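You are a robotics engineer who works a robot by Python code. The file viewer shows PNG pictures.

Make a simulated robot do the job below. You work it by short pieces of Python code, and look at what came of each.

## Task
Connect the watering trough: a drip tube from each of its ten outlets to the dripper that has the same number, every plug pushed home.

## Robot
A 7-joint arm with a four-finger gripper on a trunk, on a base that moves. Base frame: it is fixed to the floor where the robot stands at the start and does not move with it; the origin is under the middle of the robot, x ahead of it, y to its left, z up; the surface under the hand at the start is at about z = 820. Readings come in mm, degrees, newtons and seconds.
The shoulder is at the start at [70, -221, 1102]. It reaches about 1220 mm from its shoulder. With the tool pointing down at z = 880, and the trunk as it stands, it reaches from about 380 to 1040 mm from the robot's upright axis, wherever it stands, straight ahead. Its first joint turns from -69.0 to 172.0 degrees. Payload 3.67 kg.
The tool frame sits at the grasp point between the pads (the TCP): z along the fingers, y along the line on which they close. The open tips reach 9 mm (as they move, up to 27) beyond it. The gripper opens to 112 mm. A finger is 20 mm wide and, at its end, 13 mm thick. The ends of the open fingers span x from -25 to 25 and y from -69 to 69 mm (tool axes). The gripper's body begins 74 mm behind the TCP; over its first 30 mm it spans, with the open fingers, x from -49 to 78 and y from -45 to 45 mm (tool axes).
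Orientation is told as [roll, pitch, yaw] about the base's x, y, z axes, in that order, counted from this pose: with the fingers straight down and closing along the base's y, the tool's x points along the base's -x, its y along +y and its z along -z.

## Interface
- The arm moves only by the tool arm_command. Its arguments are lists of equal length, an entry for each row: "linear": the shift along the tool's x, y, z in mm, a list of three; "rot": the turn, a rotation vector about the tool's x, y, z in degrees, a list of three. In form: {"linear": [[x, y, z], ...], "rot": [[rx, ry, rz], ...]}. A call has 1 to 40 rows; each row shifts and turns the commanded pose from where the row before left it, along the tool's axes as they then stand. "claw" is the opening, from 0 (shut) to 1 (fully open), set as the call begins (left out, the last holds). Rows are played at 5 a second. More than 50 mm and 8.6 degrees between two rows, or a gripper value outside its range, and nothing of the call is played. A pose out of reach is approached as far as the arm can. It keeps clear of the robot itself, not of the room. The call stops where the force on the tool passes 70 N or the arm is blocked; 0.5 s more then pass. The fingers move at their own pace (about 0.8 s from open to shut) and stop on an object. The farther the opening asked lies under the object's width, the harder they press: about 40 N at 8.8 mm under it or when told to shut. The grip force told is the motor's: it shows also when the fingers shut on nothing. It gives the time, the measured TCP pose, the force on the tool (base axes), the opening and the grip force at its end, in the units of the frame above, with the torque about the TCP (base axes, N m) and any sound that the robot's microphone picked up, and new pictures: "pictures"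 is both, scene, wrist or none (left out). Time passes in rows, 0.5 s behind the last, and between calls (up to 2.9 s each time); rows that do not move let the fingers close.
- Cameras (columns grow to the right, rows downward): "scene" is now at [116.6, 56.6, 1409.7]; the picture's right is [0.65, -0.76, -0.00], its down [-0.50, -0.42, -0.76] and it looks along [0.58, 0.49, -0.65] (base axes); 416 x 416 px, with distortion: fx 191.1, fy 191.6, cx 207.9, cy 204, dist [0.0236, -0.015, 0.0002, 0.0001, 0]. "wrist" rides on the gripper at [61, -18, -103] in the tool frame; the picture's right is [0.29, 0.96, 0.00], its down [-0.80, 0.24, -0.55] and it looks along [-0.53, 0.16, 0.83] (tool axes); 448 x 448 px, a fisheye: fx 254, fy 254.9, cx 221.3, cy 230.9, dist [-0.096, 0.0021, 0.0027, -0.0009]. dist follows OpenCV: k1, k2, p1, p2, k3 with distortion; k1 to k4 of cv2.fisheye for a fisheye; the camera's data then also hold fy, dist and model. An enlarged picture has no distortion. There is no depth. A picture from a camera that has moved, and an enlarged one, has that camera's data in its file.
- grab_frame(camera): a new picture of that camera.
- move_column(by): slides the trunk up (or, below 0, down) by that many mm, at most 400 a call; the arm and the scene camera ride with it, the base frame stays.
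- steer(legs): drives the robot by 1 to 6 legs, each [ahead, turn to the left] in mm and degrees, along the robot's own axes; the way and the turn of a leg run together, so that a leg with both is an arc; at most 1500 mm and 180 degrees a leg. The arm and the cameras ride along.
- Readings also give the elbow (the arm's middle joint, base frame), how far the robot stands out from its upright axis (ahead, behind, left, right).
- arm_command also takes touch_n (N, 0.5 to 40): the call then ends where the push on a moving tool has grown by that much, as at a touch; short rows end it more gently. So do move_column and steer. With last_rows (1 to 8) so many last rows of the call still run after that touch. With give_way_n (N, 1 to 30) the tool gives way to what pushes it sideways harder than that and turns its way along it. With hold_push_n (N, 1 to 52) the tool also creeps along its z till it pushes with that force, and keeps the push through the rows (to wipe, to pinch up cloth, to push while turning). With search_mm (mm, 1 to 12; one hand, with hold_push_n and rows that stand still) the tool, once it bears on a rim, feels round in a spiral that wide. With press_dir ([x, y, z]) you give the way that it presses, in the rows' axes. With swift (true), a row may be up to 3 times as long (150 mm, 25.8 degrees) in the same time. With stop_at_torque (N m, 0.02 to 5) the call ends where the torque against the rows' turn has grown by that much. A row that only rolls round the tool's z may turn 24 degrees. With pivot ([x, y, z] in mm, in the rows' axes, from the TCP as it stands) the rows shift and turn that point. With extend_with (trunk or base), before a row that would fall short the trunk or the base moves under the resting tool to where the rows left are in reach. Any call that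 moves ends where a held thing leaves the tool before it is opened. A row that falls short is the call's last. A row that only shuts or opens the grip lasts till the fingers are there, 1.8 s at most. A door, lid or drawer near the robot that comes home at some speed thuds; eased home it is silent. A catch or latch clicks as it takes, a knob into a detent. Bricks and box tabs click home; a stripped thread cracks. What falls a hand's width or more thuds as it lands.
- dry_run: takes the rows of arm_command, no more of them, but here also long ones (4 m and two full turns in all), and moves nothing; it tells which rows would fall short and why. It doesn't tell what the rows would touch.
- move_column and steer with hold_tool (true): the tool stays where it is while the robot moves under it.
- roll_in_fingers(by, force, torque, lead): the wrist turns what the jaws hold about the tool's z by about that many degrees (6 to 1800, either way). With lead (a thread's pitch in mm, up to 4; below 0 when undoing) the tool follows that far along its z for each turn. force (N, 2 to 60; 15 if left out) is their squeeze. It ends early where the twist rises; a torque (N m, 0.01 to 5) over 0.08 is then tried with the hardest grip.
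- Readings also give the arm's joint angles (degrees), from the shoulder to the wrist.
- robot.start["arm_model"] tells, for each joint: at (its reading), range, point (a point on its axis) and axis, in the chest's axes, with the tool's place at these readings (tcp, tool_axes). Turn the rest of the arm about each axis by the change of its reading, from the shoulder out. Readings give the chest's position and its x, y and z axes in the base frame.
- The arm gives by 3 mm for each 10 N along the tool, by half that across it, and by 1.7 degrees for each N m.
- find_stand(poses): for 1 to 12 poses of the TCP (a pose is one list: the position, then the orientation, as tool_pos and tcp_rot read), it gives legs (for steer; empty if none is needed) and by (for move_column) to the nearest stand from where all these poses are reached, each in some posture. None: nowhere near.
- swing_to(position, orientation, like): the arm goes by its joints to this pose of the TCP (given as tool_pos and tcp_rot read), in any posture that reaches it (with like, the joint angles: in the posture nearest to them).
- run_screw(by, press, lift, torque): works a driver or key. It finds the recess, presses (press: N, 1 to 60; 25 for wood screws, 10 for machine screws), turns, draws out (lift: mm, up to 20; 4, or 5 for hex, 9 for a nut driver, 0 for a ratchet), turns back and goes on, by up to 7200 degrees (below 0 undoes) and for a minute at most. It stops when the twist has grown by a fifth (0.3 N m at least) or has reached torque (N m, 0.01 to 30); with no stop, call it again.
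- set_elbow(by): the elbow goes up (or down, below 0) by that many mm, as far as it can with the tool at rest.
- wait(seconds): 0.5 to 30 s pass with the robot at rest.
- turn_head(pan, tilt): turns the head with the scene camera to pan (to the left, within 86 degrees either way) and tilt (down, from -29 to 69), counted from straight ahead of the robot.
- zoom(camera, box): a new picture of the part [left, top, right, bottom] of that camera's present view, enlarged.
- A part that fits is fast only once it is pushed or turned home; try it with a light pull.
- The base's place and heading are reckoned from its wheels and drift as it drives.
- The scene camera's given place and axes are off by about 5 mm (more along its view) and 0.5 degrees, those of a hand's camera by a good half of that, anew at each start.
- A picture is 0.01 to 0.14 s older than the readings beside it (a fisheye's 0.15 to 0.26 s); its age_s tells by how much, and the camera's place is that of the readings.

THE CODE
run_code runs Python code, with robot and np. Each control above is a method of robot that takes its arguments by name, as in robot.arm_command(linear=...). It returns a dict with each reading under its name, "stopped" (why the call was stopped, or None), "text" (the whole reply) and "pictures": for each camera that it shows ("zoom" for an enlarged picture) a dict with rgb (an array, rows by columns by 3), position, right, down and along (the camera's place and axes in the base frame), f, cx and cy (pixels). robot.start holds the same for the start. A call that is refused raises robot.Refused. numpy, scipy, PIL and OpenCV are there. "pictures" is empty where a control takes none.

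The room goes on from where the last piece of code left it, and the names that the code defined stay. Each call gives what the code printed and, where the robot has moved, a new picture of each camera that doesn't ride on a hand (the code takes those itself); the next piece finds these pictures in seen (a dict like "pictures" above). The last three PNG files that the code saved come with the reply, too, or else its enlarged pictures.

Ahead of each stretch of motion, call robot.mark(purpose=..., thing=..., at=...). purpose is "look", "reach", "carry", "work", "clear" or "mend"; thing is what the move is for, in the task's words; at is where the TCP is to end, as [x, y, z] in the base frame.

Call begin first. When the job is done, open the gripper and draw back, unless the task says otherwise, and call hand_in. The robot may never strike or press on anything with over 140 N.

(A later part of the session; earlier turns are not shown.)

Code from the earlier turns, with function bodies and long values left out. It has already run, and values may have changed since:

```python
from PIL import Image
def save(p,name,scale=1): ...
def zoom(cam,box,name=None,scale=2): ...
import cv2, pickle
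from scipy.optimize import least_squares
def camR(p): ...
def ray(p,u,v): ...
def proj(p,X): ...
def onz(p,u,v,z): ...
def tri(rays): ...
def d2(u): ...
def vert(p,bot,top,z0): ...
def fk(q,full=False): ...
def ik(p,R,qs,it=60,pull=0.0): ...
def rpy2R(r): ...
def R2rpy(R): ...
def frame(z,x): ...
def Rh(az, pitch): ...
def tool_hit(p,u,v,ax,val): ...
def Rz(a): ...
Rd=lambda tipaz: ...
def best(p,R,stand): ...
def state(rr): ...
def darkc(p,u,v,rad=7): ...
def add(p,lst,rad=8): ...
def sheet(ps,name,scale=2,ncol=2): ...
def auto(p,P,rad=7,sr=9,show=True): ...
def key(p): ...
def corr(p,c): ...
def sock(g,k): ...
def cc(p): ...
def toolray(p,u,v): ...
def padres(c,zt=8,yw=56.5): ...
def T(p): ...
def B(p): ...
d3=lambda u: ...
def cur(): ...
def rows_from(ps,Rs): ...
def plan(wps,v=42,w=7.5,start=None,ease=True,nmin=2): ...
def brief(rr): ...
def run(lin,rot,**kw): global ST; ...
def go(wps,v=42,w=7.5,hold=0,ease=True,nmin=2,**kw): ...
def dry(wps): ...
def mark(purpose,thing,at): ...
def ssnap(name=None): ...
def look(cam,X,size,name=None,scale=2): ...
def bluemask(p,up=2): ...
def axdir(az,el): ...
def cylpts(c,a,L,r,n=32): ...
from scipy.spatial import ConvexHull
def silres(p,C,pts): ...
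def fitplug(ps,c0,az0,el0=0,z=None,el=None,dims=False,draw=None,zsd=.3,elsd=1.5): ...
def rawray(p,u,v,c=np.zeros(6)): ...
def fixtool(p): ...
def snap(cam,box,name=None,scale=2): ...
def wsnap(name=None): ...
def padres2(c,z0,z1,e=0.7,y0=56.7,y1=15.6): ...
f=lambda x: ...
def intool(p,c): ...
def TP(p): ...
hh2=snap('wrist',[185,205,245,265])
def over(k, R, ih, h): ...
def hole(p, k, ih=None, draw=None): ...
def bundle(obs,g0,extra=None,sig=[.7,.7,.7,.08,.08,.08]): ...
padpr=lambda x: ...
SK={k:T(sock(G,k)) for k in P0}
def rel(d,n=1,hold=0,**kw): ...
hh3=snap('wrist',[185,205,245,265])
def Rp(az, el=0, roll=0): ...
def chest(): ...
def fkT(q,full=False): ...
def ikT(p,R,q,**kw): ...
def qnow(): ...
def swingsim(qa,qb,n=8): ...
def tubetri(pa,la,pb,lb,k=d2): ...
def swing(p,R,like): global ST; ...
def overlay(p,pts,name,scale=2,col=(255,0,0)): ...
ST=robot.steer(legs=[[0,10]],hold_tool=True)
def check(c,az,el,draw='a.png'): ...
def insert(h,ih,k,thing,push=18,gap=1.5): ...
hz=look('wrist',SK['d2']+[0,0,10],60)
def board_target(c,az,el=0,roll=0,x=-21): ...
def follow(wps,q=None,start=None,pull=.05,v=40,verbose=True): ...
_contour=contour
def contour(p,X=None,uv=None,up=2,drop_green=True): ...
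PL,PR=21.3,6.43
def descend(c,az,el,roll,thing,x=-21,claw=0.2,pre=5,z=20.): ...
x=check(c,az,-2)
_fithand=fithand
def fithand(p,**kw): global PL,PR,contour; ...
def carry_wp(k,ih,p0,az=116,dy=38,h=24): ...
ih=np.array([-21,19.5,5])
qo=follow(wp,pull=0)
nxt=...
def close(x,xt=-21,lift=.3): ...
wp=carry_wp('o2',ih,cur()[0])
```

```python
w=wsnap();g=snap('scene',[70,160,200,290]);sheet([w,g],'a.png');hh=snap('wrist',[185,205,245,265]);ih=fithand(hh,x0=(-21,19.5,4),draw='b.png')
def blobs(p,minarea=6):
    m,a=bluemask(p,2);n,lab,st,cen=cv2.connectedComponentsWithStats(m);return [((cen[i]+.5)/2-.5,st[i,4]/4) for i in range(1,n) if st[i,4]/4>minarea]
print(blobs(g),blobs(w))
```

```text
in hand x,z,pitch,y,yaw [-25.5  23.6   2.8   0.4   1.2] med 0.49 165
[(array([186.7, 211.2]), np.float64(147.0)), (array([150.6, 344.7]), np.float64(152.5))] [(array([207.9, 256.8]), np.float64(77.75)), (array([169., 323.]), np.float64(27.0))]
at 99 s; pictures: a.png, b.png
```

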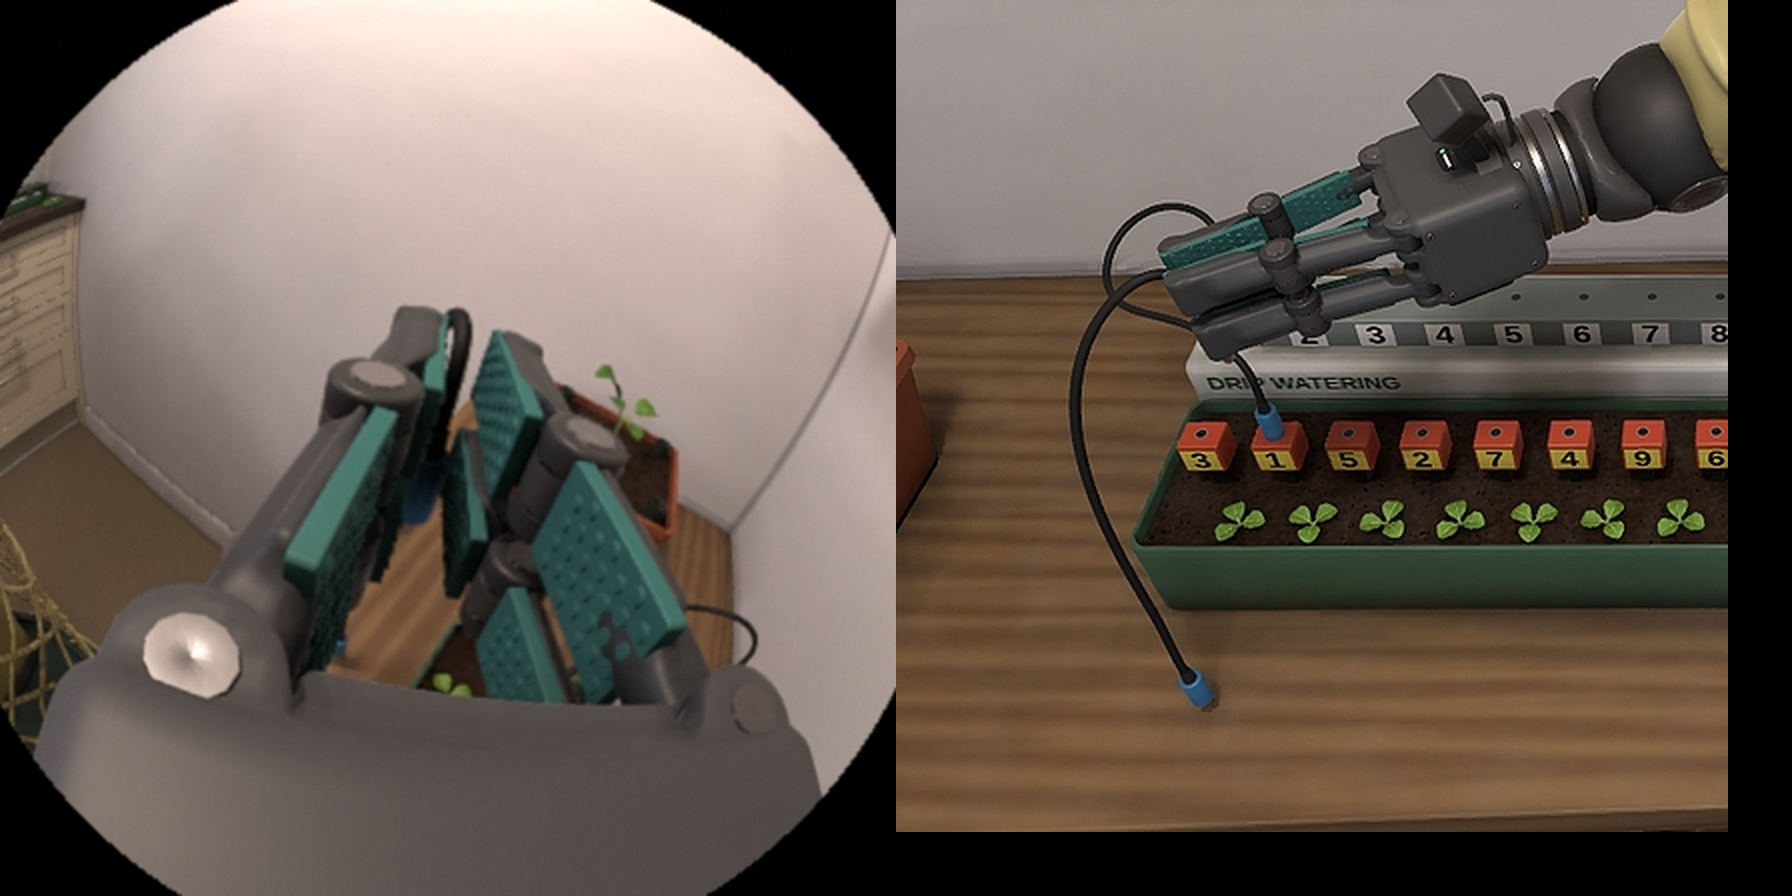

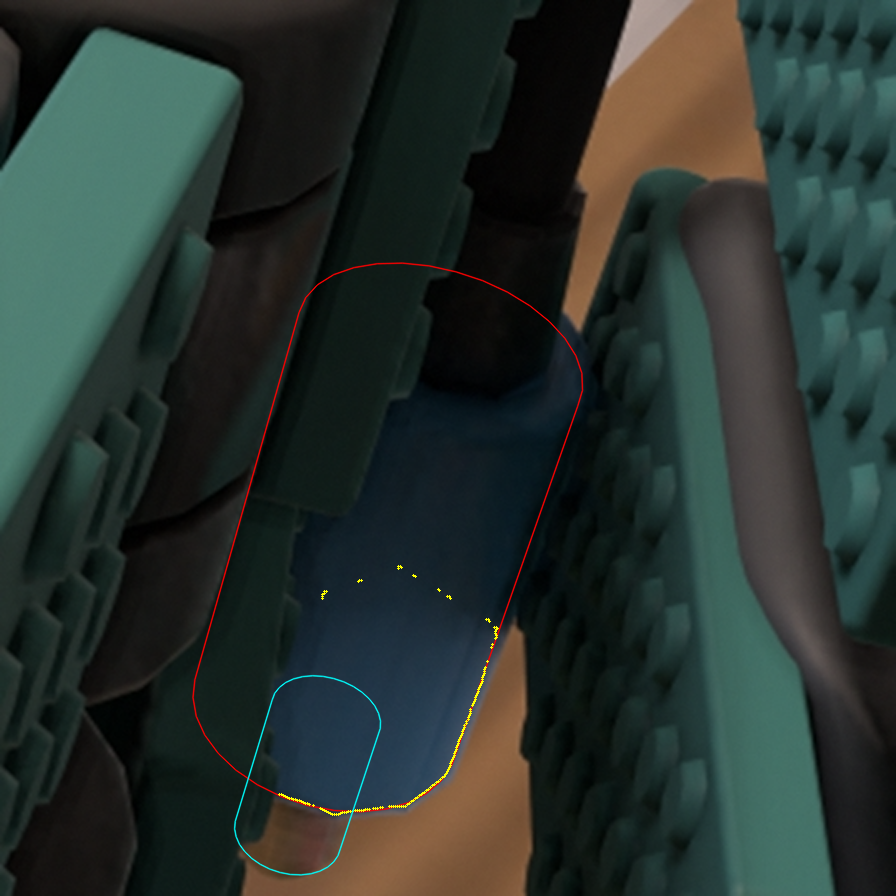

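```python
def bluemask(p,up=2):
    a=cv2.resize(cv2.GaussianBlur(p['rgb'],(0,0),.6),None,fx=up,fy=up,interpolation=cv2.INTER_CUBIC).astype(float)
    r,g,b=a[...,0],a[...,1],a[...,2]
    return ((b-r>0.14*(b+r)+2)&(b>g*1.08+1)&(b>20)).astype(np.uint8),a
X,e=tri([ray(cc(g),150.6,344.7),ray(cc(w),168,323.5)]);print('hanging plug',T(X),e)
def fithand(p,x0=(-21,19.5,2),draw=None,zsd=1.0):
    tp,tR=TP(p)
    def pose(x): return tp+tR@np.array([x[0],x[3],x[1]]),tR@np.array([-np.cos(np.radians(x[2])),np.sin(np.radians(x[4])),np.sin(np.radians(x[2]))])
    xx=np.r_[x0,0,0];C=_contour(p,pose(xx)[0],drop_green=False)
    # keep the right-hand side and the two ends only; the left is hidden by a finger
    A_=proj(cc(p),B(np.array([tp+tR@np.array([a,-2.0,x0[1]]) for a in (-40,0)])));t=A_[1]-A_[0];n=np.array([-t[1],t[0]])/np.linalg.norm(t);n*=np.sign(n[0]);C=C[(C-A_[0])@n>0]
    def res(x):
        c,a=pose(x);return np.r_[silres(p,C,cylpts(c,a/np.linalg.norm(a),21.5,6.3))/.6*np.sqrt(30/len(C)),x[3]/.3,x[4]/.7,(x[2]-x0[2])/3,(x[1]-x0[1])/zsd]
    def rob(x):
        r=res(x);r[:-4]=np.sign(r[:-4])*np.sqrt(np.log1p(r[:-4]**2));return r
    s=min((least_squares(rob,xx+[dx,0,0,0,0]) for dx in (-2,0,2)),key=lambda s:s.cost);c,a=pose(s.x);pts=cylpts(c,a,21.5,6.3)
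    print('in hand x,z,pitch,y,yaw',s.x,'med',np.median(np.abs(silres(p,C,pts))).round(2),len(C))
    if draw:
        im=cv2.resize(p['rgb'],None,fx=2,fy=2,interpolation=cv2.INTER_CUBIC);im=(255*(im/255.)**.65).astype(np.uint8);uv=proj(cc(p),B(pts))*2+.5
        cv2.polylines(im,[np.round(uv[ConvexHull(uv).vertices]*8).astype(np.int32)],True,(255,0,0),1,cv2.LINE_AA,3)
        for q in C: cv2.circle(im,tuple(np.round(q*2+.5).astype(int)),1,(255,255,0),-1)
        uv=proj(cc(p),B(np.vstack([cylpts(c+a*(21.5/2+3),a,6,2.6),cylpts(c+a*(21.5/2+7),a,1.6,2.0),cylpts(c+a*(21.5/2+8.4),a,.2,1.0)])))*2+.5;cv2.polylines(im,[np.round(uv[ConvexHull(uv).vertices]*8).astype(np.int32)],True,(0,255,255),1,cv2.LINE_AA,3)
        Image.fromarray(im).save(draw)
    return s.x
fithand(hh2,x0=(-19,19.5,0),draw='b.png');fithand(hh3,x0=(-19,19.5,0))
ih=fithand(hh,x0=(-21,19.6,4),draw='a.png')
```

```text
hanging plug [ 471.4 1036.3  841.4] [1.6304867278356214, 1.630486727835959]
in hand x,z,pitch,y,yaw [-17.   17.9   7.8  -0.   -1.1] med 0.76 164
in hand x,z,pitch,y,yaw [-18.   19.6   2.3   0.1  -0.3] med 0.88 141
in hand x,z,pitch,y,yaw [-23.1  20.6   4.7   0.1   0.2] med 0.55 154
at 99 s; pictures: b.png, a.png
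```

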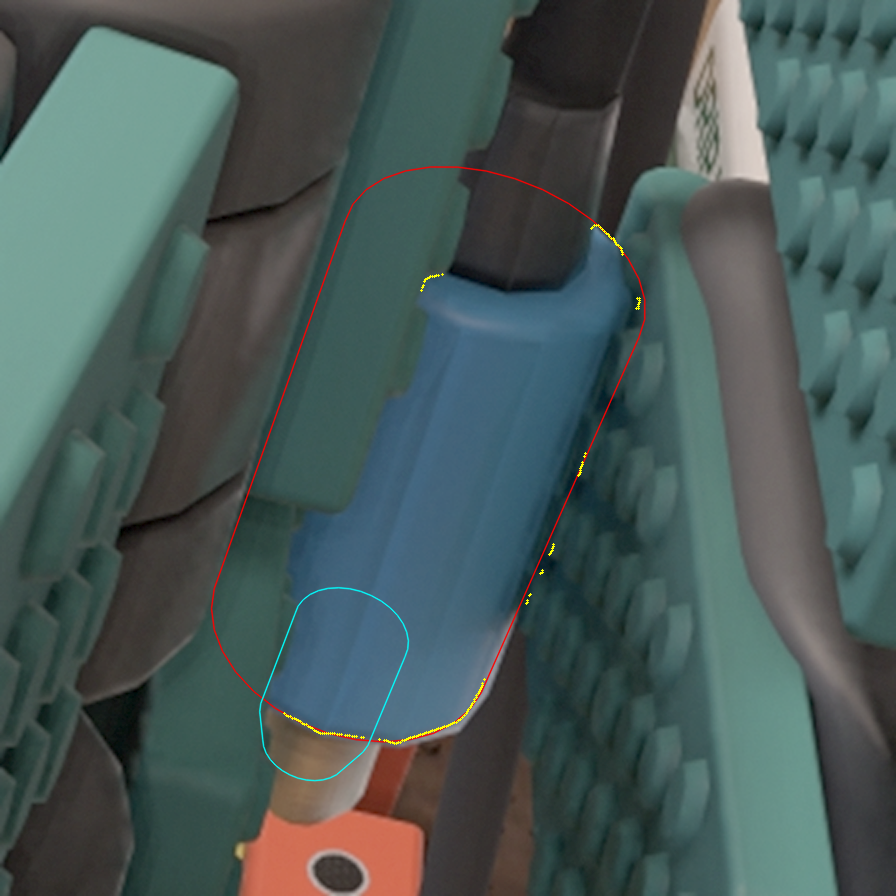

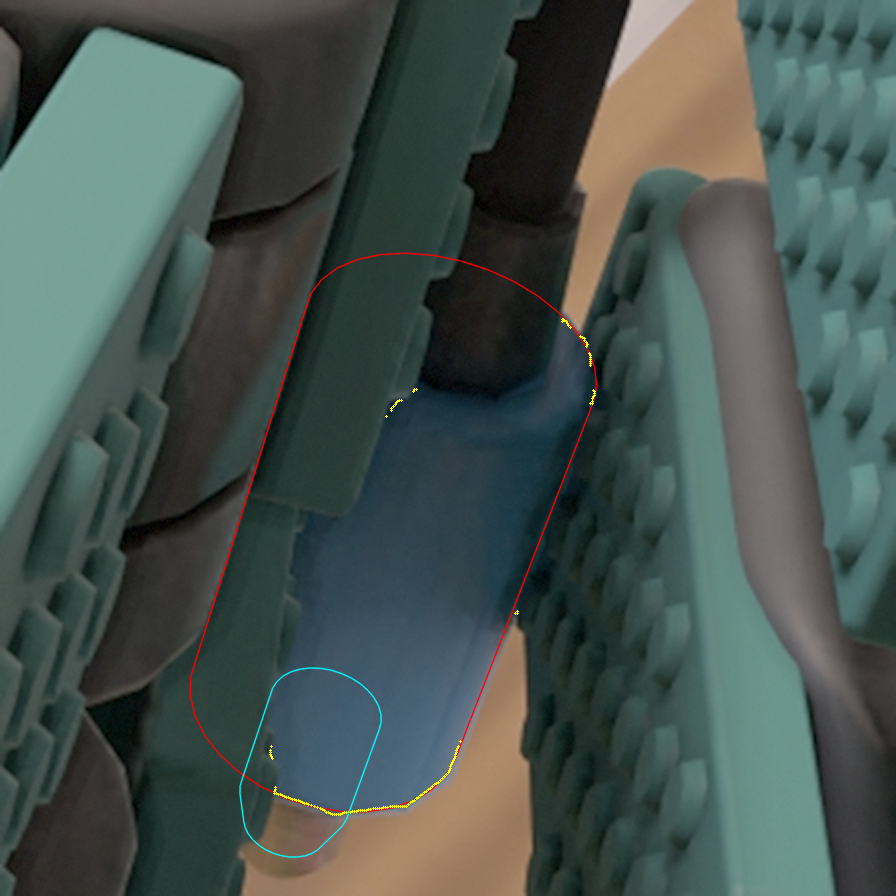

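```python
def fithand(p,x0=(-21,19.5,2),draw=None,zsd=.7):
    tp,tR=TP(p)
    def pose(x): return tp+tR@np.array([x[0],x[3],x[1]]),tR@np.array([-np.cos(np.radians(x[2])),0,np.sin(np.radians(x[2]))])
    xx=np.r_[x0,0];C=_contour(p,pose(xx)[0],drop_green=False)
    A_=proj(cc(p),B(np.array([tp+tR@np.array([a,-1.5,x0[1]]) for a in (-40,0)])));t=A_[1]-A_[0];t/=np.linalg.norm(t);n=np.array([-t[1],t[0]]);n*=np.sign(n[0]);C=C[(C-A_[0])@n>0]
    sl=(C-A_[0])@t;C=C[sl<sl.min()+32]      # the shoulder's outline only
    def rob(x):
        c,a=pose(x);r=silres(p,C,cylpts(c,a,21.5,6.3))/.6*np.sqrt(12/len(C))
        return np.r_[np.sign(r)*np.sqrt(np.log1p(r**2)),x[3]/.5,(x[2]-x0[2])/.5,(x[1]-x0[1])/zsd*3]
    s=min((least_squares(rob,xx+[dx,0,0,0]) for dx in (-2,0,2)),key=lambda s:s.cost);c,a=pose(s.x);pts=cylpts(c,a,21.5,6.3)
    print('in hand x,z,pitch,y',s.x,'med',np.median(np.abs(silres(p,C,pts))).round(2),len(C))
    if draw:
        im=cv2.resize(p['rgb'],None,fx=2,fy=2,interpolation=cv2.INTER_CUBIC);im=(255*(im/255.)**.65).astype(np.uint8);uv=proj(cc(p),B(pts))*2+.5
        cv2.polylines(im,[np.round(uv[ConvexHull(uv).vertices]*8).astype(np.int32)],True,(255,0,0),1,cv2.LINE_AA,3)
        for q in C: cv2.circle(im,tuple(np.round(q*2+.5).astype(int)),1,(255,255,0),-1)
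        uv=proj(cc(p),B(np.vstack([cylpts(c+a*(21.5/2+3.3),a,6.6,2.6),cylpts(c+a*(21.5/2+8),a,.6,1.9),cylpts(c+a*(21.5/2+9),a,.2,.8)])))*2+.5;cv2.polylines(im,[np.round(uv[ConvexHull(uv).vertices]*8).astype(np.int32)],True,(0,255,255),1,cv2.LINE_AA,3)
        Image.fromarray(im).save(draw)
    return s.x
fithand(hh2,x0=(-19,19.7,0));ih=fithand(hh,x0=(-21,19.9,5))
R=Rh(116,ih[2]);hv=over('o2',R,ih,24)
go([((565,962,1085),R),((650,980,1040),R),(hv+[-12,-1,10],R),(hv,R)],v=26)
```

```text
in hand x,z,pitch,y [-17.9  19.7   0.1  -0.3] med 0.57 75
in hand x,z,pitch,y [-22.6  19.9   5.   -0. ] med 0.47 83
t=101.5 pos=[ 711.4  991.  1002.6] z=[-0.44, 0.89, -0.09] F=[ 0.1 -0.4 -0.3] w=13.0 gf=39.6 q=[110, 7, 28, 78, 61, -69, 42] stop=None
    ["joints allow a turn about the tool's z of: [130.0, -280.0]"]
at 101 s; pictures: scene
```

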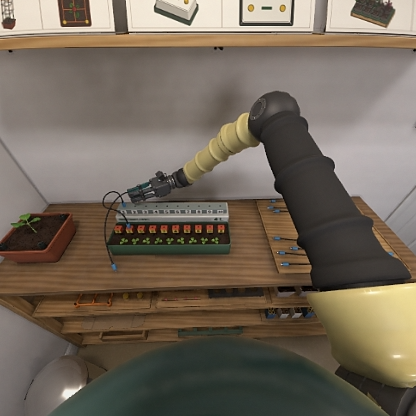

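```python
def aim(k,ih,box=[60,160,200,300]):
    global hz
    w=wsnap();hh=snap('wrist',[185,210,245,270]);ih=fithand(hh,x0=tuple(ih[:3]),draw='a.png')
    hz=look('wrist',SK[k],60);c5,rad=hole(hz,k,draw='b.png')
    Image.fromarray(np.hstack([np.array(Image.open('a.png')),np.array(Image.open('b.png'))])).resize((1344,672),Image.LANCZOS).save('a.png');import os;os.remove('b.png')
    g=snap('scene',box);sheet([w,g],'c.png');return ih,intool(hz,c5),w,g
ih,hl,w,g=aim('o2',ih,[70,160,220,310])
```

```text
in hand x,z,pitch,y [-22.6  19.9   5.1  -0. ] med 0.56 72
hole o2 off [0.93, -0.29] r 3.66 n 27 score 1039 in tool [-56.3  -1.8  22.6]
at 102 s; pictures: a.png, c.png
```

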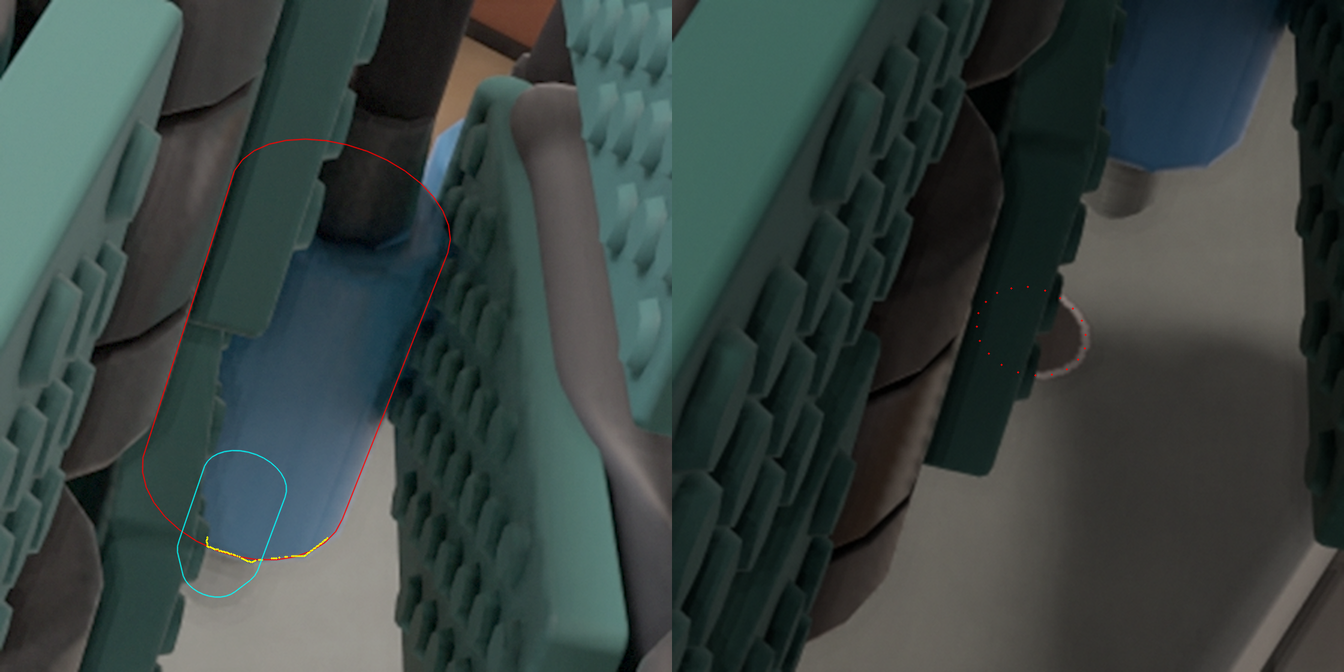

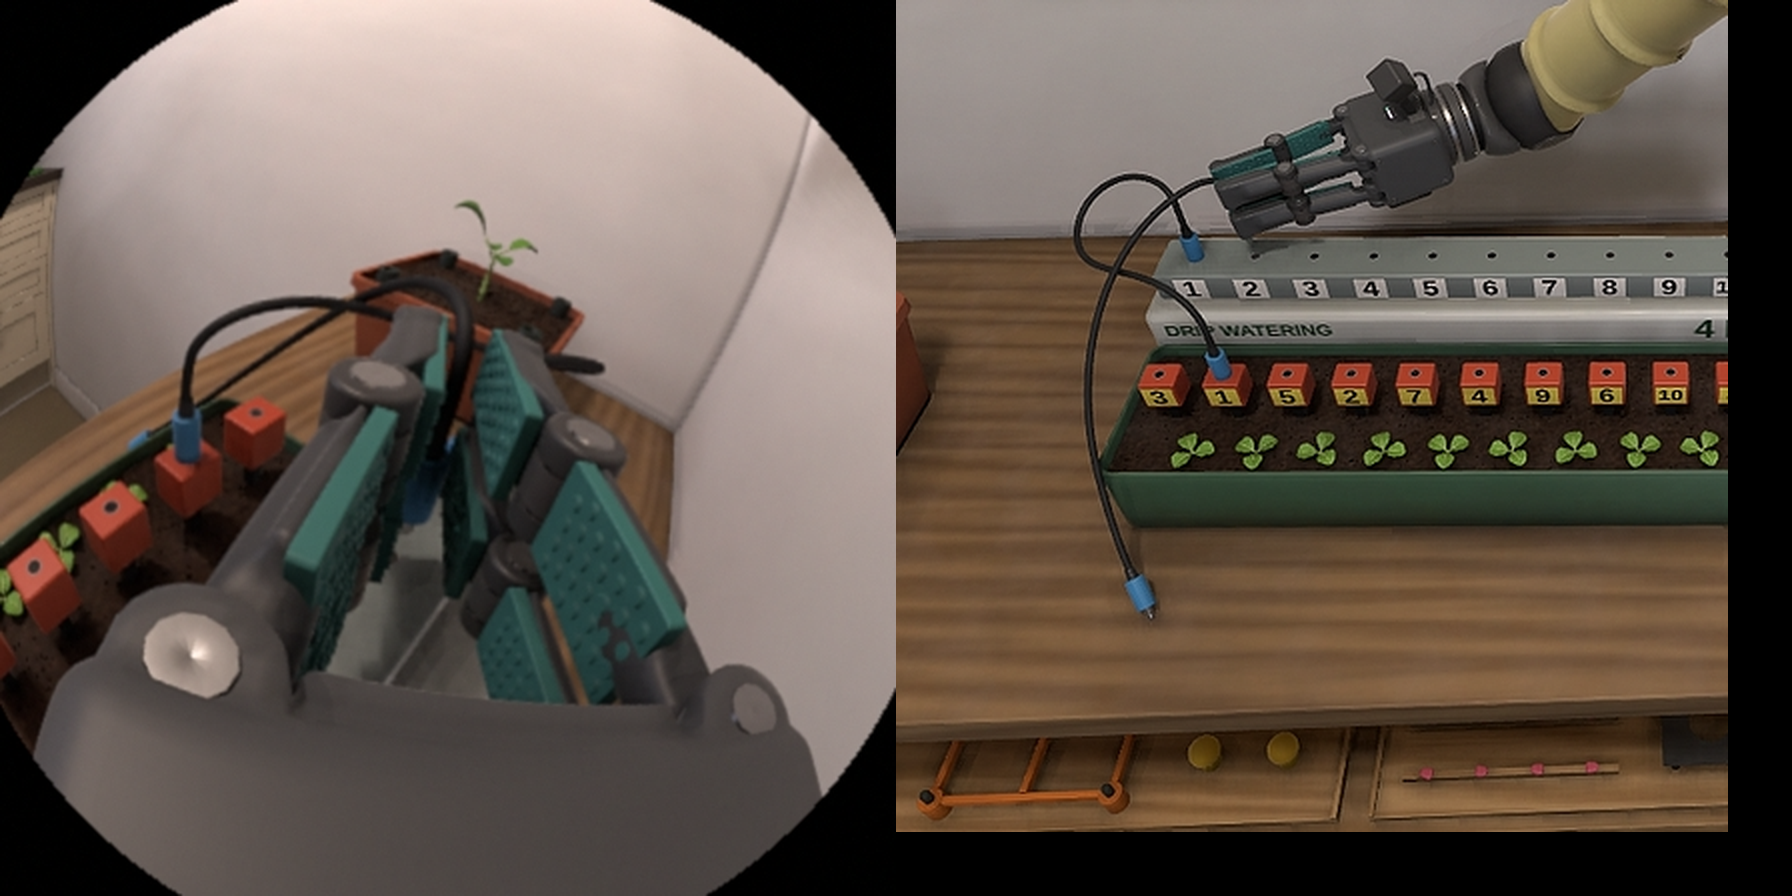

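```python
def insert(h,ih,k,thing,push=15,gap=2.0):
    a=np.array([-np.cos(np.radians(ih[2])),0,np.sin(np.radians(ih[2]))]);tip=np.array([ih[0],0,ih[1]])+a*(21.5/2+8.7)
    dn=cur()[1].T@np.array([0,0,-1.]);d=h-dn*gap-tip;print('move',d)
    mark('work',thing,cur()[0]+cur()[1]@(d+dn*(gap+9)))
    lat=d-dn*(d@dn);v=dn*(d@dn)
    run([(lat*.6+v*.3).tolist(),(lat*.4+v*.3).tolist(),(v*.25).tolist(),(v*.15).tolist()]+[(dn*1.3).tolist()]*13,[[0,0,0]]*17,touch_n=push)
    s_=cur()[0]+cur()[1]@(tip-a*8.7)-SK[k];print('shoulder over socket',s_);return 'snap' in ST['text']
ok=insert(hl,ih,'o2','drip tube 2 plug into outlet 2');print(ok)
h8=snap('wrist',[175,215,245,285],'a.png')
```

```text
move [-12.3  -1.9   0.8]
t=105.5 pos=[708.8 990.6 980.9] z=[-0.44, 0.89, -0.08] F=[-3.1 -1.4  3.8] w=13.0 gf=39.4 q=[108, 6, 28, 77, 61, -70, 41] stop=stopped in row 17: the force on the tool changed by as much as was asked; the commanded pose now lies on the row's line, as far along as the tool got
    ["joints allow a turn about the tool's z of: [130.0, -280.0]", 'heard: snap', "stopped in row 17: the force on the tool changed by as much as was asked; the commanded pose now lies on the row's line, as far along as the tool got"]
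shoulder over socket [-2.2 -0.4  0.4]
True
at 106 s; pictures: scene, a.png
```

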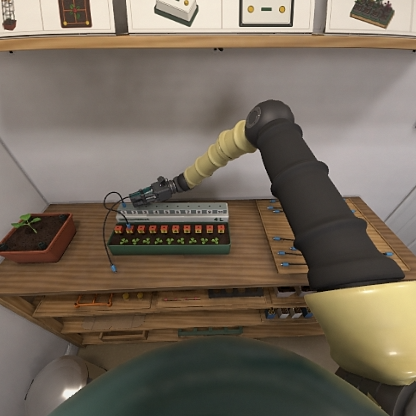

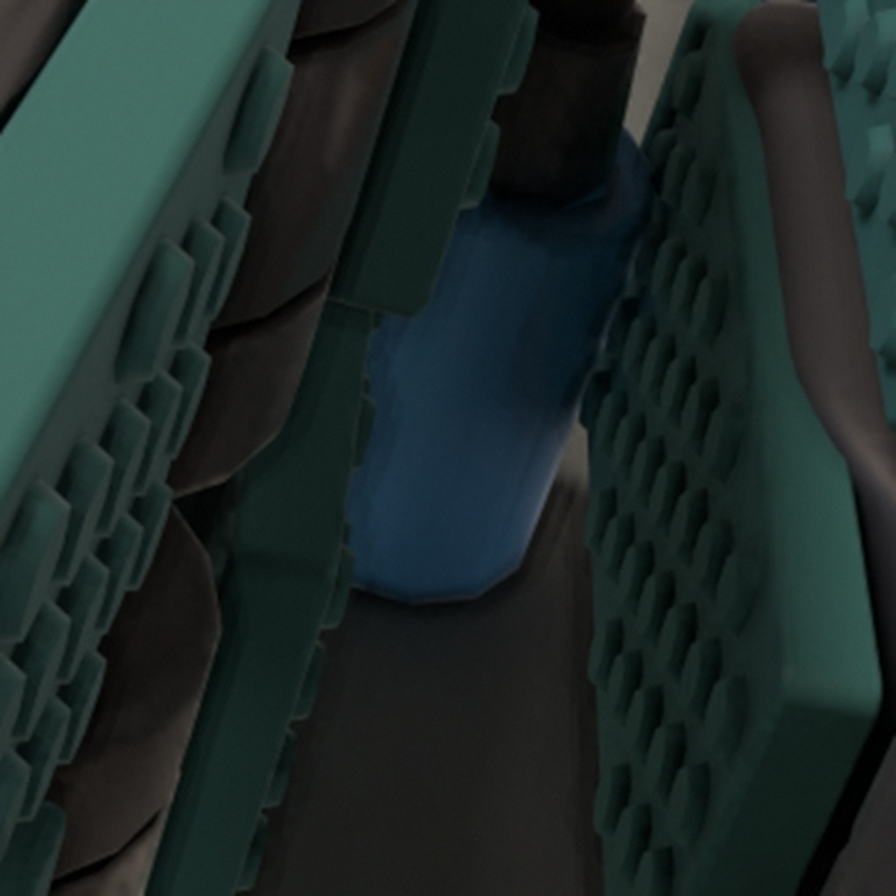

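```python
def pull(thing):
    mark('work','check '+thing,cur()[0]+[0,0,1]);up=cur()[1].T@np.array([0,0,1.]);rel(up*3.6,3,touch_n=4)
pull('drip tube 2 plug in outlet 2')
def findloose(X0,size=60,draw='b.png',el=-15):
    g=look('scene',X0,size);bl=[(np.linalg.norm(T(onz(cc(g),*uv,828))-X0),uv) for uv,a in blobs(g,60)];uv=min(bl,key=lambda b:b[0])[1];X=T(onz(cc(g),*uv,828))
    return fitplug([look('scene',X,30)],X,185,el,z=828,zsd=1.5,el=el,elsd=10,draw=draw)
c,az,el=findloose(np.array([470,1070,828.]))
def second_wp(c,az,el,hgt=40):
    p0,Rr=cur();R=Rp(az,el);tg=c-R@np.array([-21,0,19.5]);hv=tg-R[:,2]*hgt
    return [(p0-Rr[:,2]*18+[0,0,8],Rr),(p0+[0,-35,75],Rh(104,14)),((610,(p0[1]+hv[1])/2-30,1075),Rh(72,30)),(hv+[25,-15,80],Rh(az-180+15,75+el)),(hv,R)],tg
wp,tg=second_wp(c,az,el);follow(wp,pull=0)
def dryrows(wp,v=42):
    ps,Rs=plan(wp,v=v);i=np.unique(np.linspace(0,len(ps)-1,min(len(ps),41)).astype(int));lin,rot=rows_from(ps[i],Rs[i]);print(len(ps),robot.dry_run(linear=lin,rot=rot)['text'])
dryrows(wp+[(tg,wp[-1][1]),(tg+[10,-30,110],Rh(10,60)),(over('d4',Rh(15,0),ih,20),Rh(15,0))])
```

```text
t=106.7 pos=[708.4 990.9 981.2] z=[-0.43, 0.9, -0.09] F=[-0.9  0.3 -1.1] w=13.0 gf=39.8 q=[108, 6, 28, 78, 61, -69, 41] stop=stopped in row 3: the force on the tool changed by as much as was asked; the commanded pose now lies on the row's line, as far along as the tool got
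    ["joints allow a turn about the tool's z of: [130.0, -280.0]", "stopped in row 3: the force on the tool changed by as much as was asked; the commanded pose now lies on the row's line, as far along as the tool got"]
plug [ 455.1 1037.5  866.7] az,el [217.7 -33. ]  off [0. 0.] med [0.14]
[[109.   8.  27.  78.  61. -70.  41.   0.]
 [121.  11.  26.  92.  67. -55.  40.   0.]
 [128.  12.  28. 103.  81. -38.  34.   0.]
 [132.  12.  33. 114. 115. -24.   9.   0.]
 [144.  -4.  29. 122. 147. -30.   1.   0.]
 [151. -18.  31. 128. 164. -34.   5.   3.]
 [160. -23.  34. 128. 164. -29.  24. 125.]
 [160. -23.  35. 123. 164. -16.  40. 230.]]
29 every row is in reach
at 107 s; pictures: scene, b.png
```

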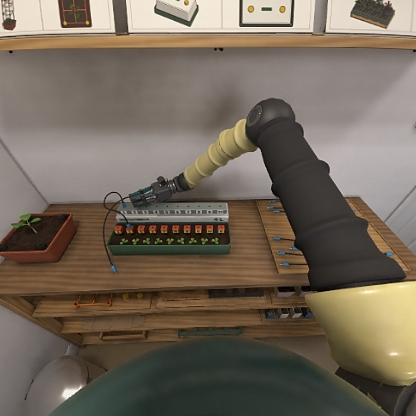

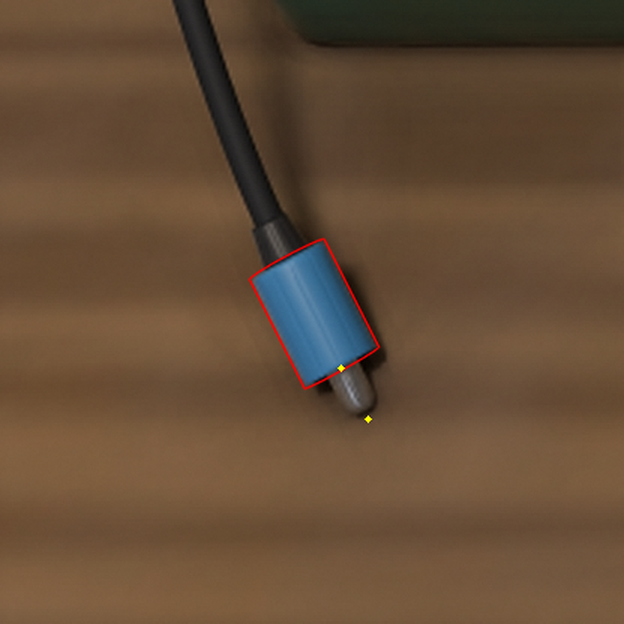

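```python
def fitplug(ps,c0,az0,el0=0,z=None,el=None,draw=None,zsd=.3,elsd=1.5,tipz=None):
    Cs=[contour(p,c0) for p in ps];sc=[p['cam']=='scene' for p in ps]
    def res(x,rob=True):
        o=[];ex=x[5:].reshape(-1,3)
        for p,C,f,s_ in zip(ps,Cs,ex,sc):
            r=(silres(p,C+f[:2],cylpts(x[:3],axdir(x[3],x[4]),PL,PR))-f[2])/.6
            o+=list((np.sign(r)*np.sqrt(np.log1p(r**2)) if rob else r)*np.sqrt(30/len(C)));o+=list(f/([3,3,2] if s_ else [.3,.3,.3]))
        if z is not None:o.append((x[2]-z)/zsd)
        if tipz is not None:o.append((x[2]+17*np.sin(np.radians(x[4]))-tipz)/zsd)
        if el is not None:o.append((x[4]-el)/elsd)
        return np.array(o)
    x0=np.r_[c0,az0,el0,np.zeros(3*len(ps))].astype(float)
    o,d=ray(cc(ps[0]),*(Cs[0].min(0)+Cs[0].max(0))/2);o,d=T(o),T(d);x0[:3]=o+d*((x0[:3]-o)@d)
    s=least_squares(res,x0,args=(False,));s=least_squares(res,s.x);x=s.x;pts=cylpts(x[:3],axdir(x[3],x[4]),PL,PR)
    print('plug',x[:3],'az,el',x[3:5],'off',x[5:],'med',[round(float(np.median(np.abs(silres(p,C+f[:2],pts)-f[2]))),2) for p,C,f in zip(ps,Cs,x[5:].reshape(-1,3))])
    if draw:
        ims=[]
        for p,C in zip(ps,Cs):
            im=(255*(p['rgb']/255.)**.8).astype(np.uint8);uv=proj(cc(p),B(pts));cv2.polylines(im,[np.round(uv[ConvexHull(uv).vertices]*8).astype(np.int32)],True,(255,0,0),1,cv2.LINE_AA,3)
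            t=proj(cc(p),B(x[:3]+axdir(x[3],x[4])*17.1))[0];cv2.circle(im,tuple(np.round(t).astype(int)),2,(255,255,0),-1)
            ims.append({'rgb':im})
        sheet(ims,draw,1.5)
    return x[:3].copy(),x[3],x[4]
def findloose(X0,size=60,draw='b.png',el=-20):
    g=look('scene',X0,size);bl=[(np.linalg.norm(T(onz(cc(g),*uv,828))-X0),uv) for uv,a in blobs(g,60)];uv=min(bl,key=lambda b:b[0])[1];X=T(onz(cc(g),*uv,828))
    return fitplug([look('scene',X,30)],X,190,el,tipz=821.5,zsd=1,el=el,elsd=15,draw=draw)
c,az,el=findloose(np.array([470,1070,828.]))
def second_wp(c,az,el,hgt=40,mid=Rh(72,28)):
    p0,Rr=cur();R=Rp(az,el);tg=c-R@np.array([-21,0,19.5]);hv=tg-R[:,2]*hgt
    return [(p0-Rr[:,2]*18+[0,0,8],Rr),(p0+[0,-35,80],Rh(104,14)),((610,(p0[1]+hv[1])/2-30,1065),mid),(hv+[25,-15,70],Rh(az-180+10,80+el)),(hv,R)],tg
wp,tg=second_wp(c,az,el);follow(wp,pull=0)
dryrows(wp+[(tg,wp[-1][1]),(tg+[10,-30,110],Rh(25,40)),(over('d4',Rh(15,0),ih,20),Rh(15,0))])
```

```text
plug [ 473.7 1055.3  833.4] az,el [216.6 -44.4] off [0.1 0.1 1.5] med [0.17]
[[109.   8.  27.  78.  61. -70.  41.   0.]
 [122.  11.  26.  92.  67. -56.  41.   0.]
 [127.  13.  29. 104.  82. -37.  32.   0.]
 [132.  10.  32. 115. 122. -26.   3.   0.]
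 [142.  -7.  29. 123. 155. -37.  -4.   0.]
 [149. -23.  29. 127. 164. -45.   9.  58.]
 [154. -23.  33. 128. 164. -43.  16. 230.]
 [158. -23.  34. 127. 164. -37.  27. 314.]]
25 every row is in reach
at 107 s; pictures: scene, b.png
```

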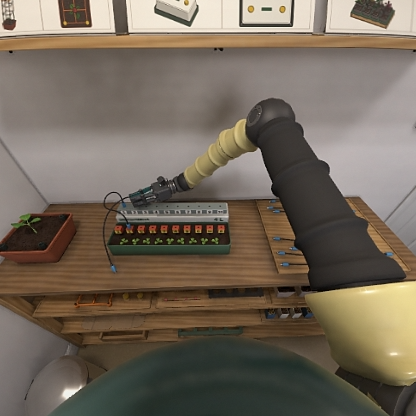

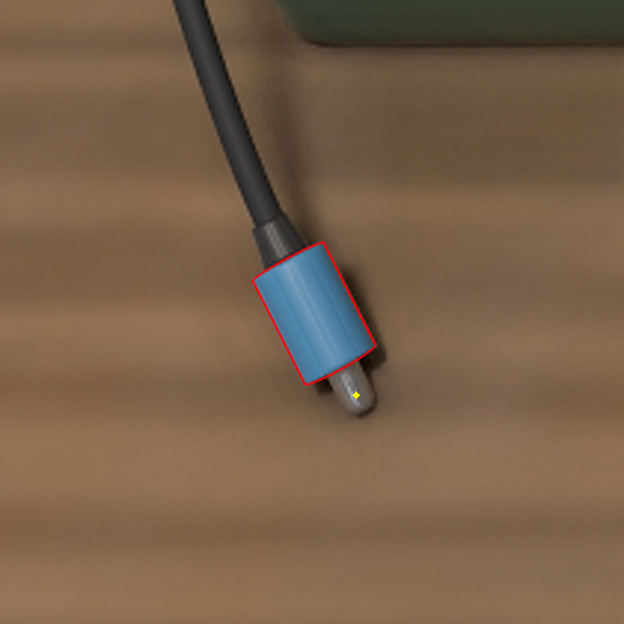

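```python
def straight(P,q3=42,qs=None):
    q=(qnow() if qs is None else qs).copy()
    def f(x): return fkT(np.array([x[0],x[1],q3,x[2],0,0,90]))[0]-P
    x=least_squares(f,[q[0],q[1],q[3]]).x;z=fkT(np.array([x[0],x[1],q3,x[2],0,0,90]))[1][:,2]
    return np.degrees(np.arctan2(z[1],z[0])),np.degrees(np.arcsin(-z[2])),x
def second_wp(c,az,el,hgt=40,q3=45):
    p0,Rr=cur();R=Rp(az,el);tg=c-R@np.array([-21,0,19.5]);hv=tg-R[:,2]*hgt
    Pm=np.array([590,min(p0[1]-20,hv[1]),1075]);a,p_,x=straight(Pm,q3);print('straight',a,p_,x)
    return [(p0-Rr[:,2]*18+[0,0,8],Rr),(p0+[-5,-30,75],Rh(108,16)),(Pm,Rh(a,p_)),(hv+[15,-12,60],Rh((az-180)*.75+a*.25,(90+el)*.8+p_*.2)),(hv,R)],tg
for q3 in (35,45,55):
    wp,tg=second_wp(c,az,-38,q3=q3);follow(wp,pull=0)
    dryrows(wp+[(tg,wp[-1][1]),(tg+[10,-30,110],Rh(25,30)),(over('d4',Rh(20,0),ih,20),Rh(20,0))])
```

```text
straight 70.47370724781209 50.3739017622289 [141.9   3.9 115.9]
[[109.   8.  27.  78.  61. -70.  41.   0.]
 [122.   8.  24.  91.  64. -57.  43.   0.]
 [130.   7.  23. 100.  71. -43.  45.   0.]
 [138.   3.  24. 108.  81. -28.  47.   0.]
 [147.  -5.  29. 117. 100.  -9.  49.   0.]
 [156. -23.  27. 122. 135. -20.  40.  19.]
 [155. -23.  32. 123. 164. -21.  26. 122.]
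 [158. -23.  32. 123. 164. -26.  37. 290.]]
27 every row is in reach
straight 83.9786162059892 38.472218937127685 [128.8  19.3 115.9]
[[109.   8.  27.  78.  61. -70.  41.   0.]
 [122.   8.  24.  91.  64. -57.  43.   0.]
 [131.   7.  25. 103.  73. -40.  42.   0.]
 [139.   6.  29. 114.  90. -22.  35.   0.]
 [146.  -7.  28. 122. 130. -22.  18.   0.]
 [152. -23.  30. 124. 156. -27.  18.  19.]
 [156. -23.  32. 124. 164. -26.  27. 191.]
 [158. -23.  32. 123. 164. -26.  37. 289.]]
25 every row is in reach
straight 88.48372032703567 28.339562675529088 [116.9  28.5 115.9]
[[109.   8.  27.  78.  61. -70.  41.   0.]
 [122.   8.  24.  90.  64. -57.  43.   0.]
 [131.  10.  28. 107.  78. -38.  35.   0.]
 [135.  10.  33. 119. 112. -22.  11.   0.]
 [144.  -7.  30. 125. 144. -30.   4.   0.]
 [149. -23.  31. 125. 164. -31.  10.  15.]
 [156. -23.  32. 124. 164. -28.  26. 200.]
 [158. -23.  32. 123. 164. -26.  36. 289.]]
25 every row is in reach
at 107 s; pictures: scene
```

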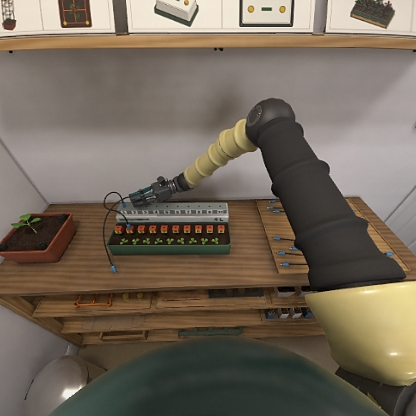

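```python
def release_go(wp,thing,nextthing,tg,v=36,claw=0.24):
    mark('clear',thing,wp[0][0]);run([[0,0,0]]*1,[[0,0,0]]*1,claw=claw)
    mark('reach',nextthing,tg);go(wp,v=v)
wp,tg=second_wp(c,az,-38,q3=37)
release_go(wp,'drip tube 2 plug in outlet 2','drip tube 2, dripper plug',tg)
```

```text
straight 74.60264930496156 47.953846965124036 [139.1   7.7 115.9]
t=107.5 pos=[711.5 990.9 979.8] z=[-0.43, 0.9, -0.09] F=[-0.4 -0.4 -0.9] w=26.4 gf=0.0 q=[108, 6, 28, 78, 61, -69, 41] stop=None
    ['mean force: [-0.57, -0.29, -0.1]', "joints allow a turn about the tool's z of: [130.0, -280.0]"]
t=111.9 pos=[ 453.8 1041.9  894.4] z=[0.5, 0.37, -0.78] F=[-0.1 -0.7 -0.1] w=26.4 gf=0.1 q=[108, -2, 58, 119, 47, 62, 115] stop=None
    ["joints allow a turn about the tool's z of: [140.0, -80.0]"]
at 112 s; pictures: scene
```

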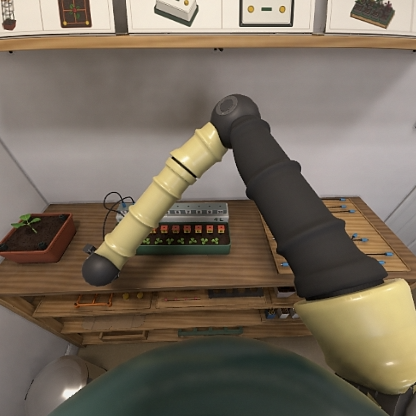

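```python
w=wsnap();g=snap('scene',[70,160,220,310]);sheet([w,g],'b.png')
def refind(c,az,el,w,size=64,**kw):
    uv0=proj(cc(w),B(c))[0];uv=min(blobs(w,25),key=lambda b:np.linalg.norm(b[0]-uv0))[0];o,d=ray(cc(w),*uv);X=T(o+d*np.linalg.norm(B(c)-o))
    h=look('wrist',X,size);r_=fitplug([h],X,az,el,draw='a.png',**kw);print('in tool',intool(h,r_[0]),'tcp',TP(h)[0]);return r_
c,az,el=refind(c,az,-38,w)
```

```text
plug [ 473.4 1054.7  836.2] az,el [216.9 -39. ] off [ 0.  -0.  -0.1] med [0.16]
in tool [-19.8   0.2  57.9] tcp [ 456.8 1042.3  893.8]
at 112 s; pictures: b.png, a.png
```

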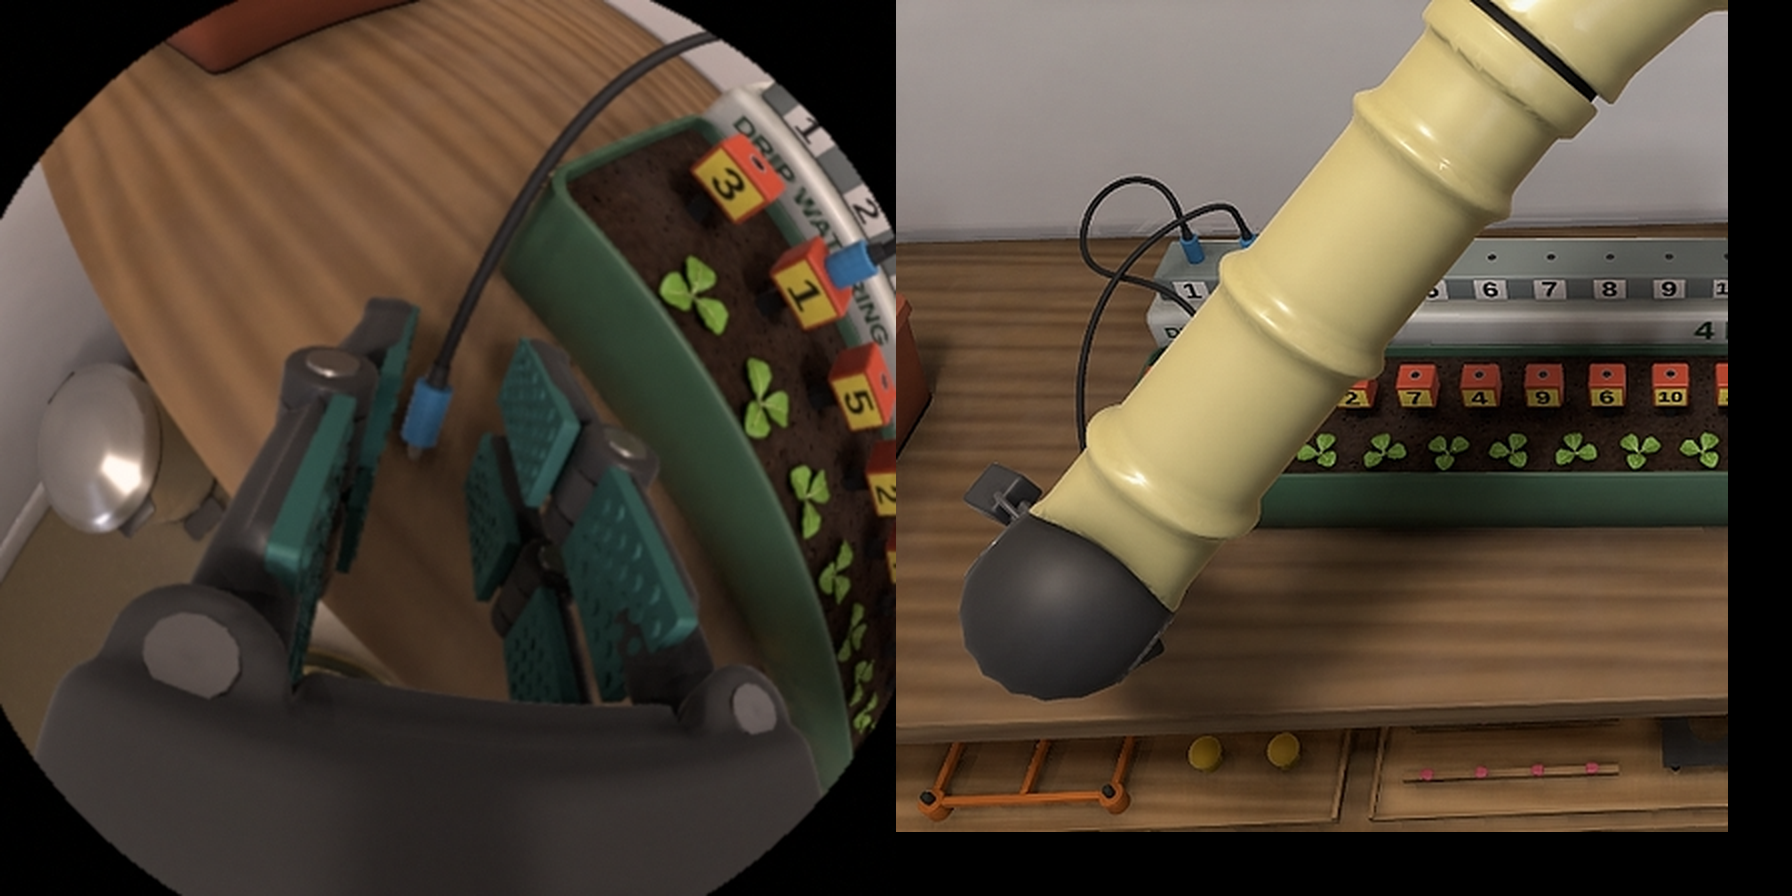

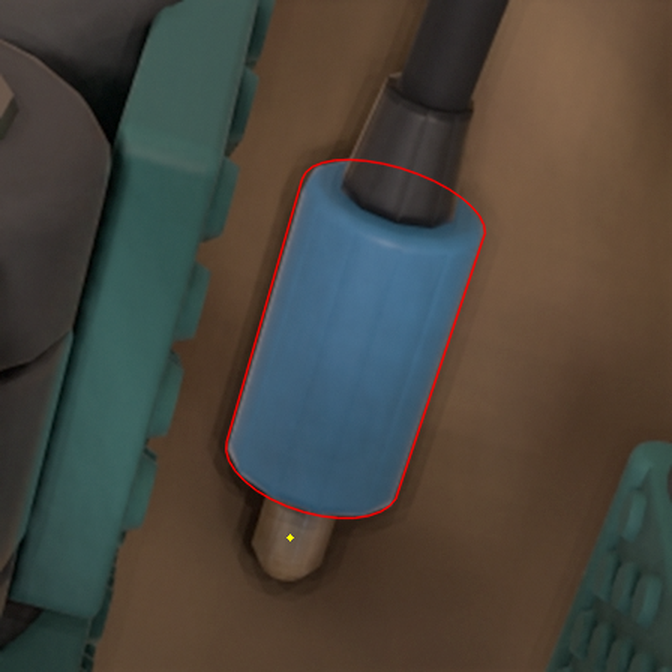

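```python
def descend2(c,az,el,thing,x=-20,z=18.5,roll=0,touch=False,claw=0.22,ref=None):
    tp,tR=ref;R=Rp(az,el,roll);tg=c-R@np.array([x,0,z]);mark('reach',thing,tg)
    pre=5 if touch else 0;hgt=(tg-tp)@R[:,2]
    lin,rot=rows_from(*plan([(tg-R[:,2]*max(hgt*.55,pre+4),R),(tg-R[:,2]*pre,R)],v=14,start=ref));run(lin,rot,claw=claw)
    if touch: rel([0,0,pre+2],3,touch_n=2.5)
descend2(c,az,el+1,'drip tube 2, dripper plug',ref=TP(w))
```

```text
t=113.4 pos=[ 474.3 1056.3  863.7] z=[0.49, 0.37, -0.79] F=[-0.5 -0.3  0.3] w=24.2 gf=0.0 q=[106, -3, 57, 115, 46, 60, 113] stop=None
    ["joints allow a turn about the tool's z of: [140.0, -80.0]"]
at 113 s; pictures: scene
```

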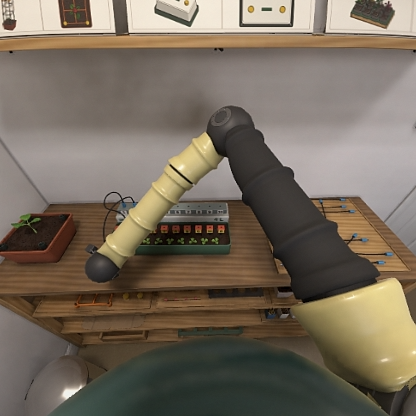

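```python
def check(c,az,el,draw='a.png'):
    h=snap('wrist',[175,200,255,280]);c,az,el=fitplug([h],c,az,el,draw=draw);a=TP(h)[1].T@axdir(az,el)
    x=intool(h,c);pit=np.degrees(np.arcsin(a[2]));print('in tool',x,'pitch',pit.round(1),'yaw',np.degrees(np.arcsin(a[1])).round(1),'tcp',TP(h)[0]);return np.r_[x,pit]
x=check(c,az,el)
```

```text
plug [ 474.2 1053.9  834.7] az,el [216.5 -36.8] off [ 0.   0.  -0.1] med [0.49]
in tool [-19.7   0.6  19.9] pitch -1.1 yaw -0.7 tcp [ 476.5 1056.5  862.6]
at 113 s; pictures: a.png
```

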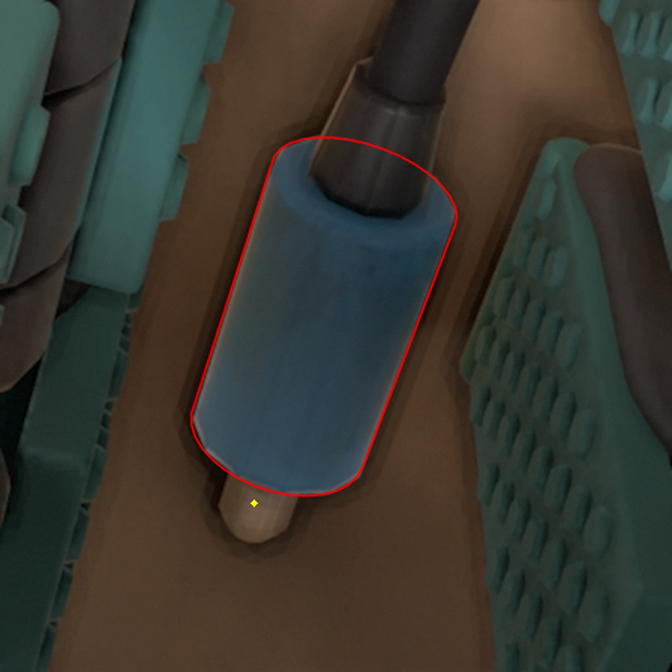

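```python
close(x,xt=-20,lift=0)
ih=np.array([-20,19.5,0.]);p0,Rr=cur();R=Rh(15,0);hv=over('d4',R,ih,24)
wp=[(p0+[5,-5,45],Rh(35,45)),((515,990,1000),Rh(25,18)),(hv+[-15,10,22],Rh(16,3)),(hv,R)]
dryrows(wp)
mark('carry','drip tube 2 to dripper 2',over('d4',R,ih,0));go(wp,v=32)
```

```text
t=114.6 pos=[ 474.6 1056.2  863.2] z=[0.49, 0.37, -0.79] F=[-0.5 -0.5 -0.3] w=12.9 gf=39.5 q=[106, -3, 57, 115, 46, 60, 113] stop=None
    ['mean force: [-0.37, -0.06, -0.35]', "joints allow a turn about the tool's z of: [140.0, -80.0]"]
11 every row is in reach
t=117.4 pos=[583.2 908.8 979.7] z=[0.97, 0.25, -0.0] F=[ 0.5 -0.2  0.4] w=12.9 gf=40.1 q=[109, 0, 42, 125, 12, 108, 143] stop=None
    ["joints allow a turn about the tool's z of: [140.0, -70.0]"]
at 117 s; pictures: scene
```

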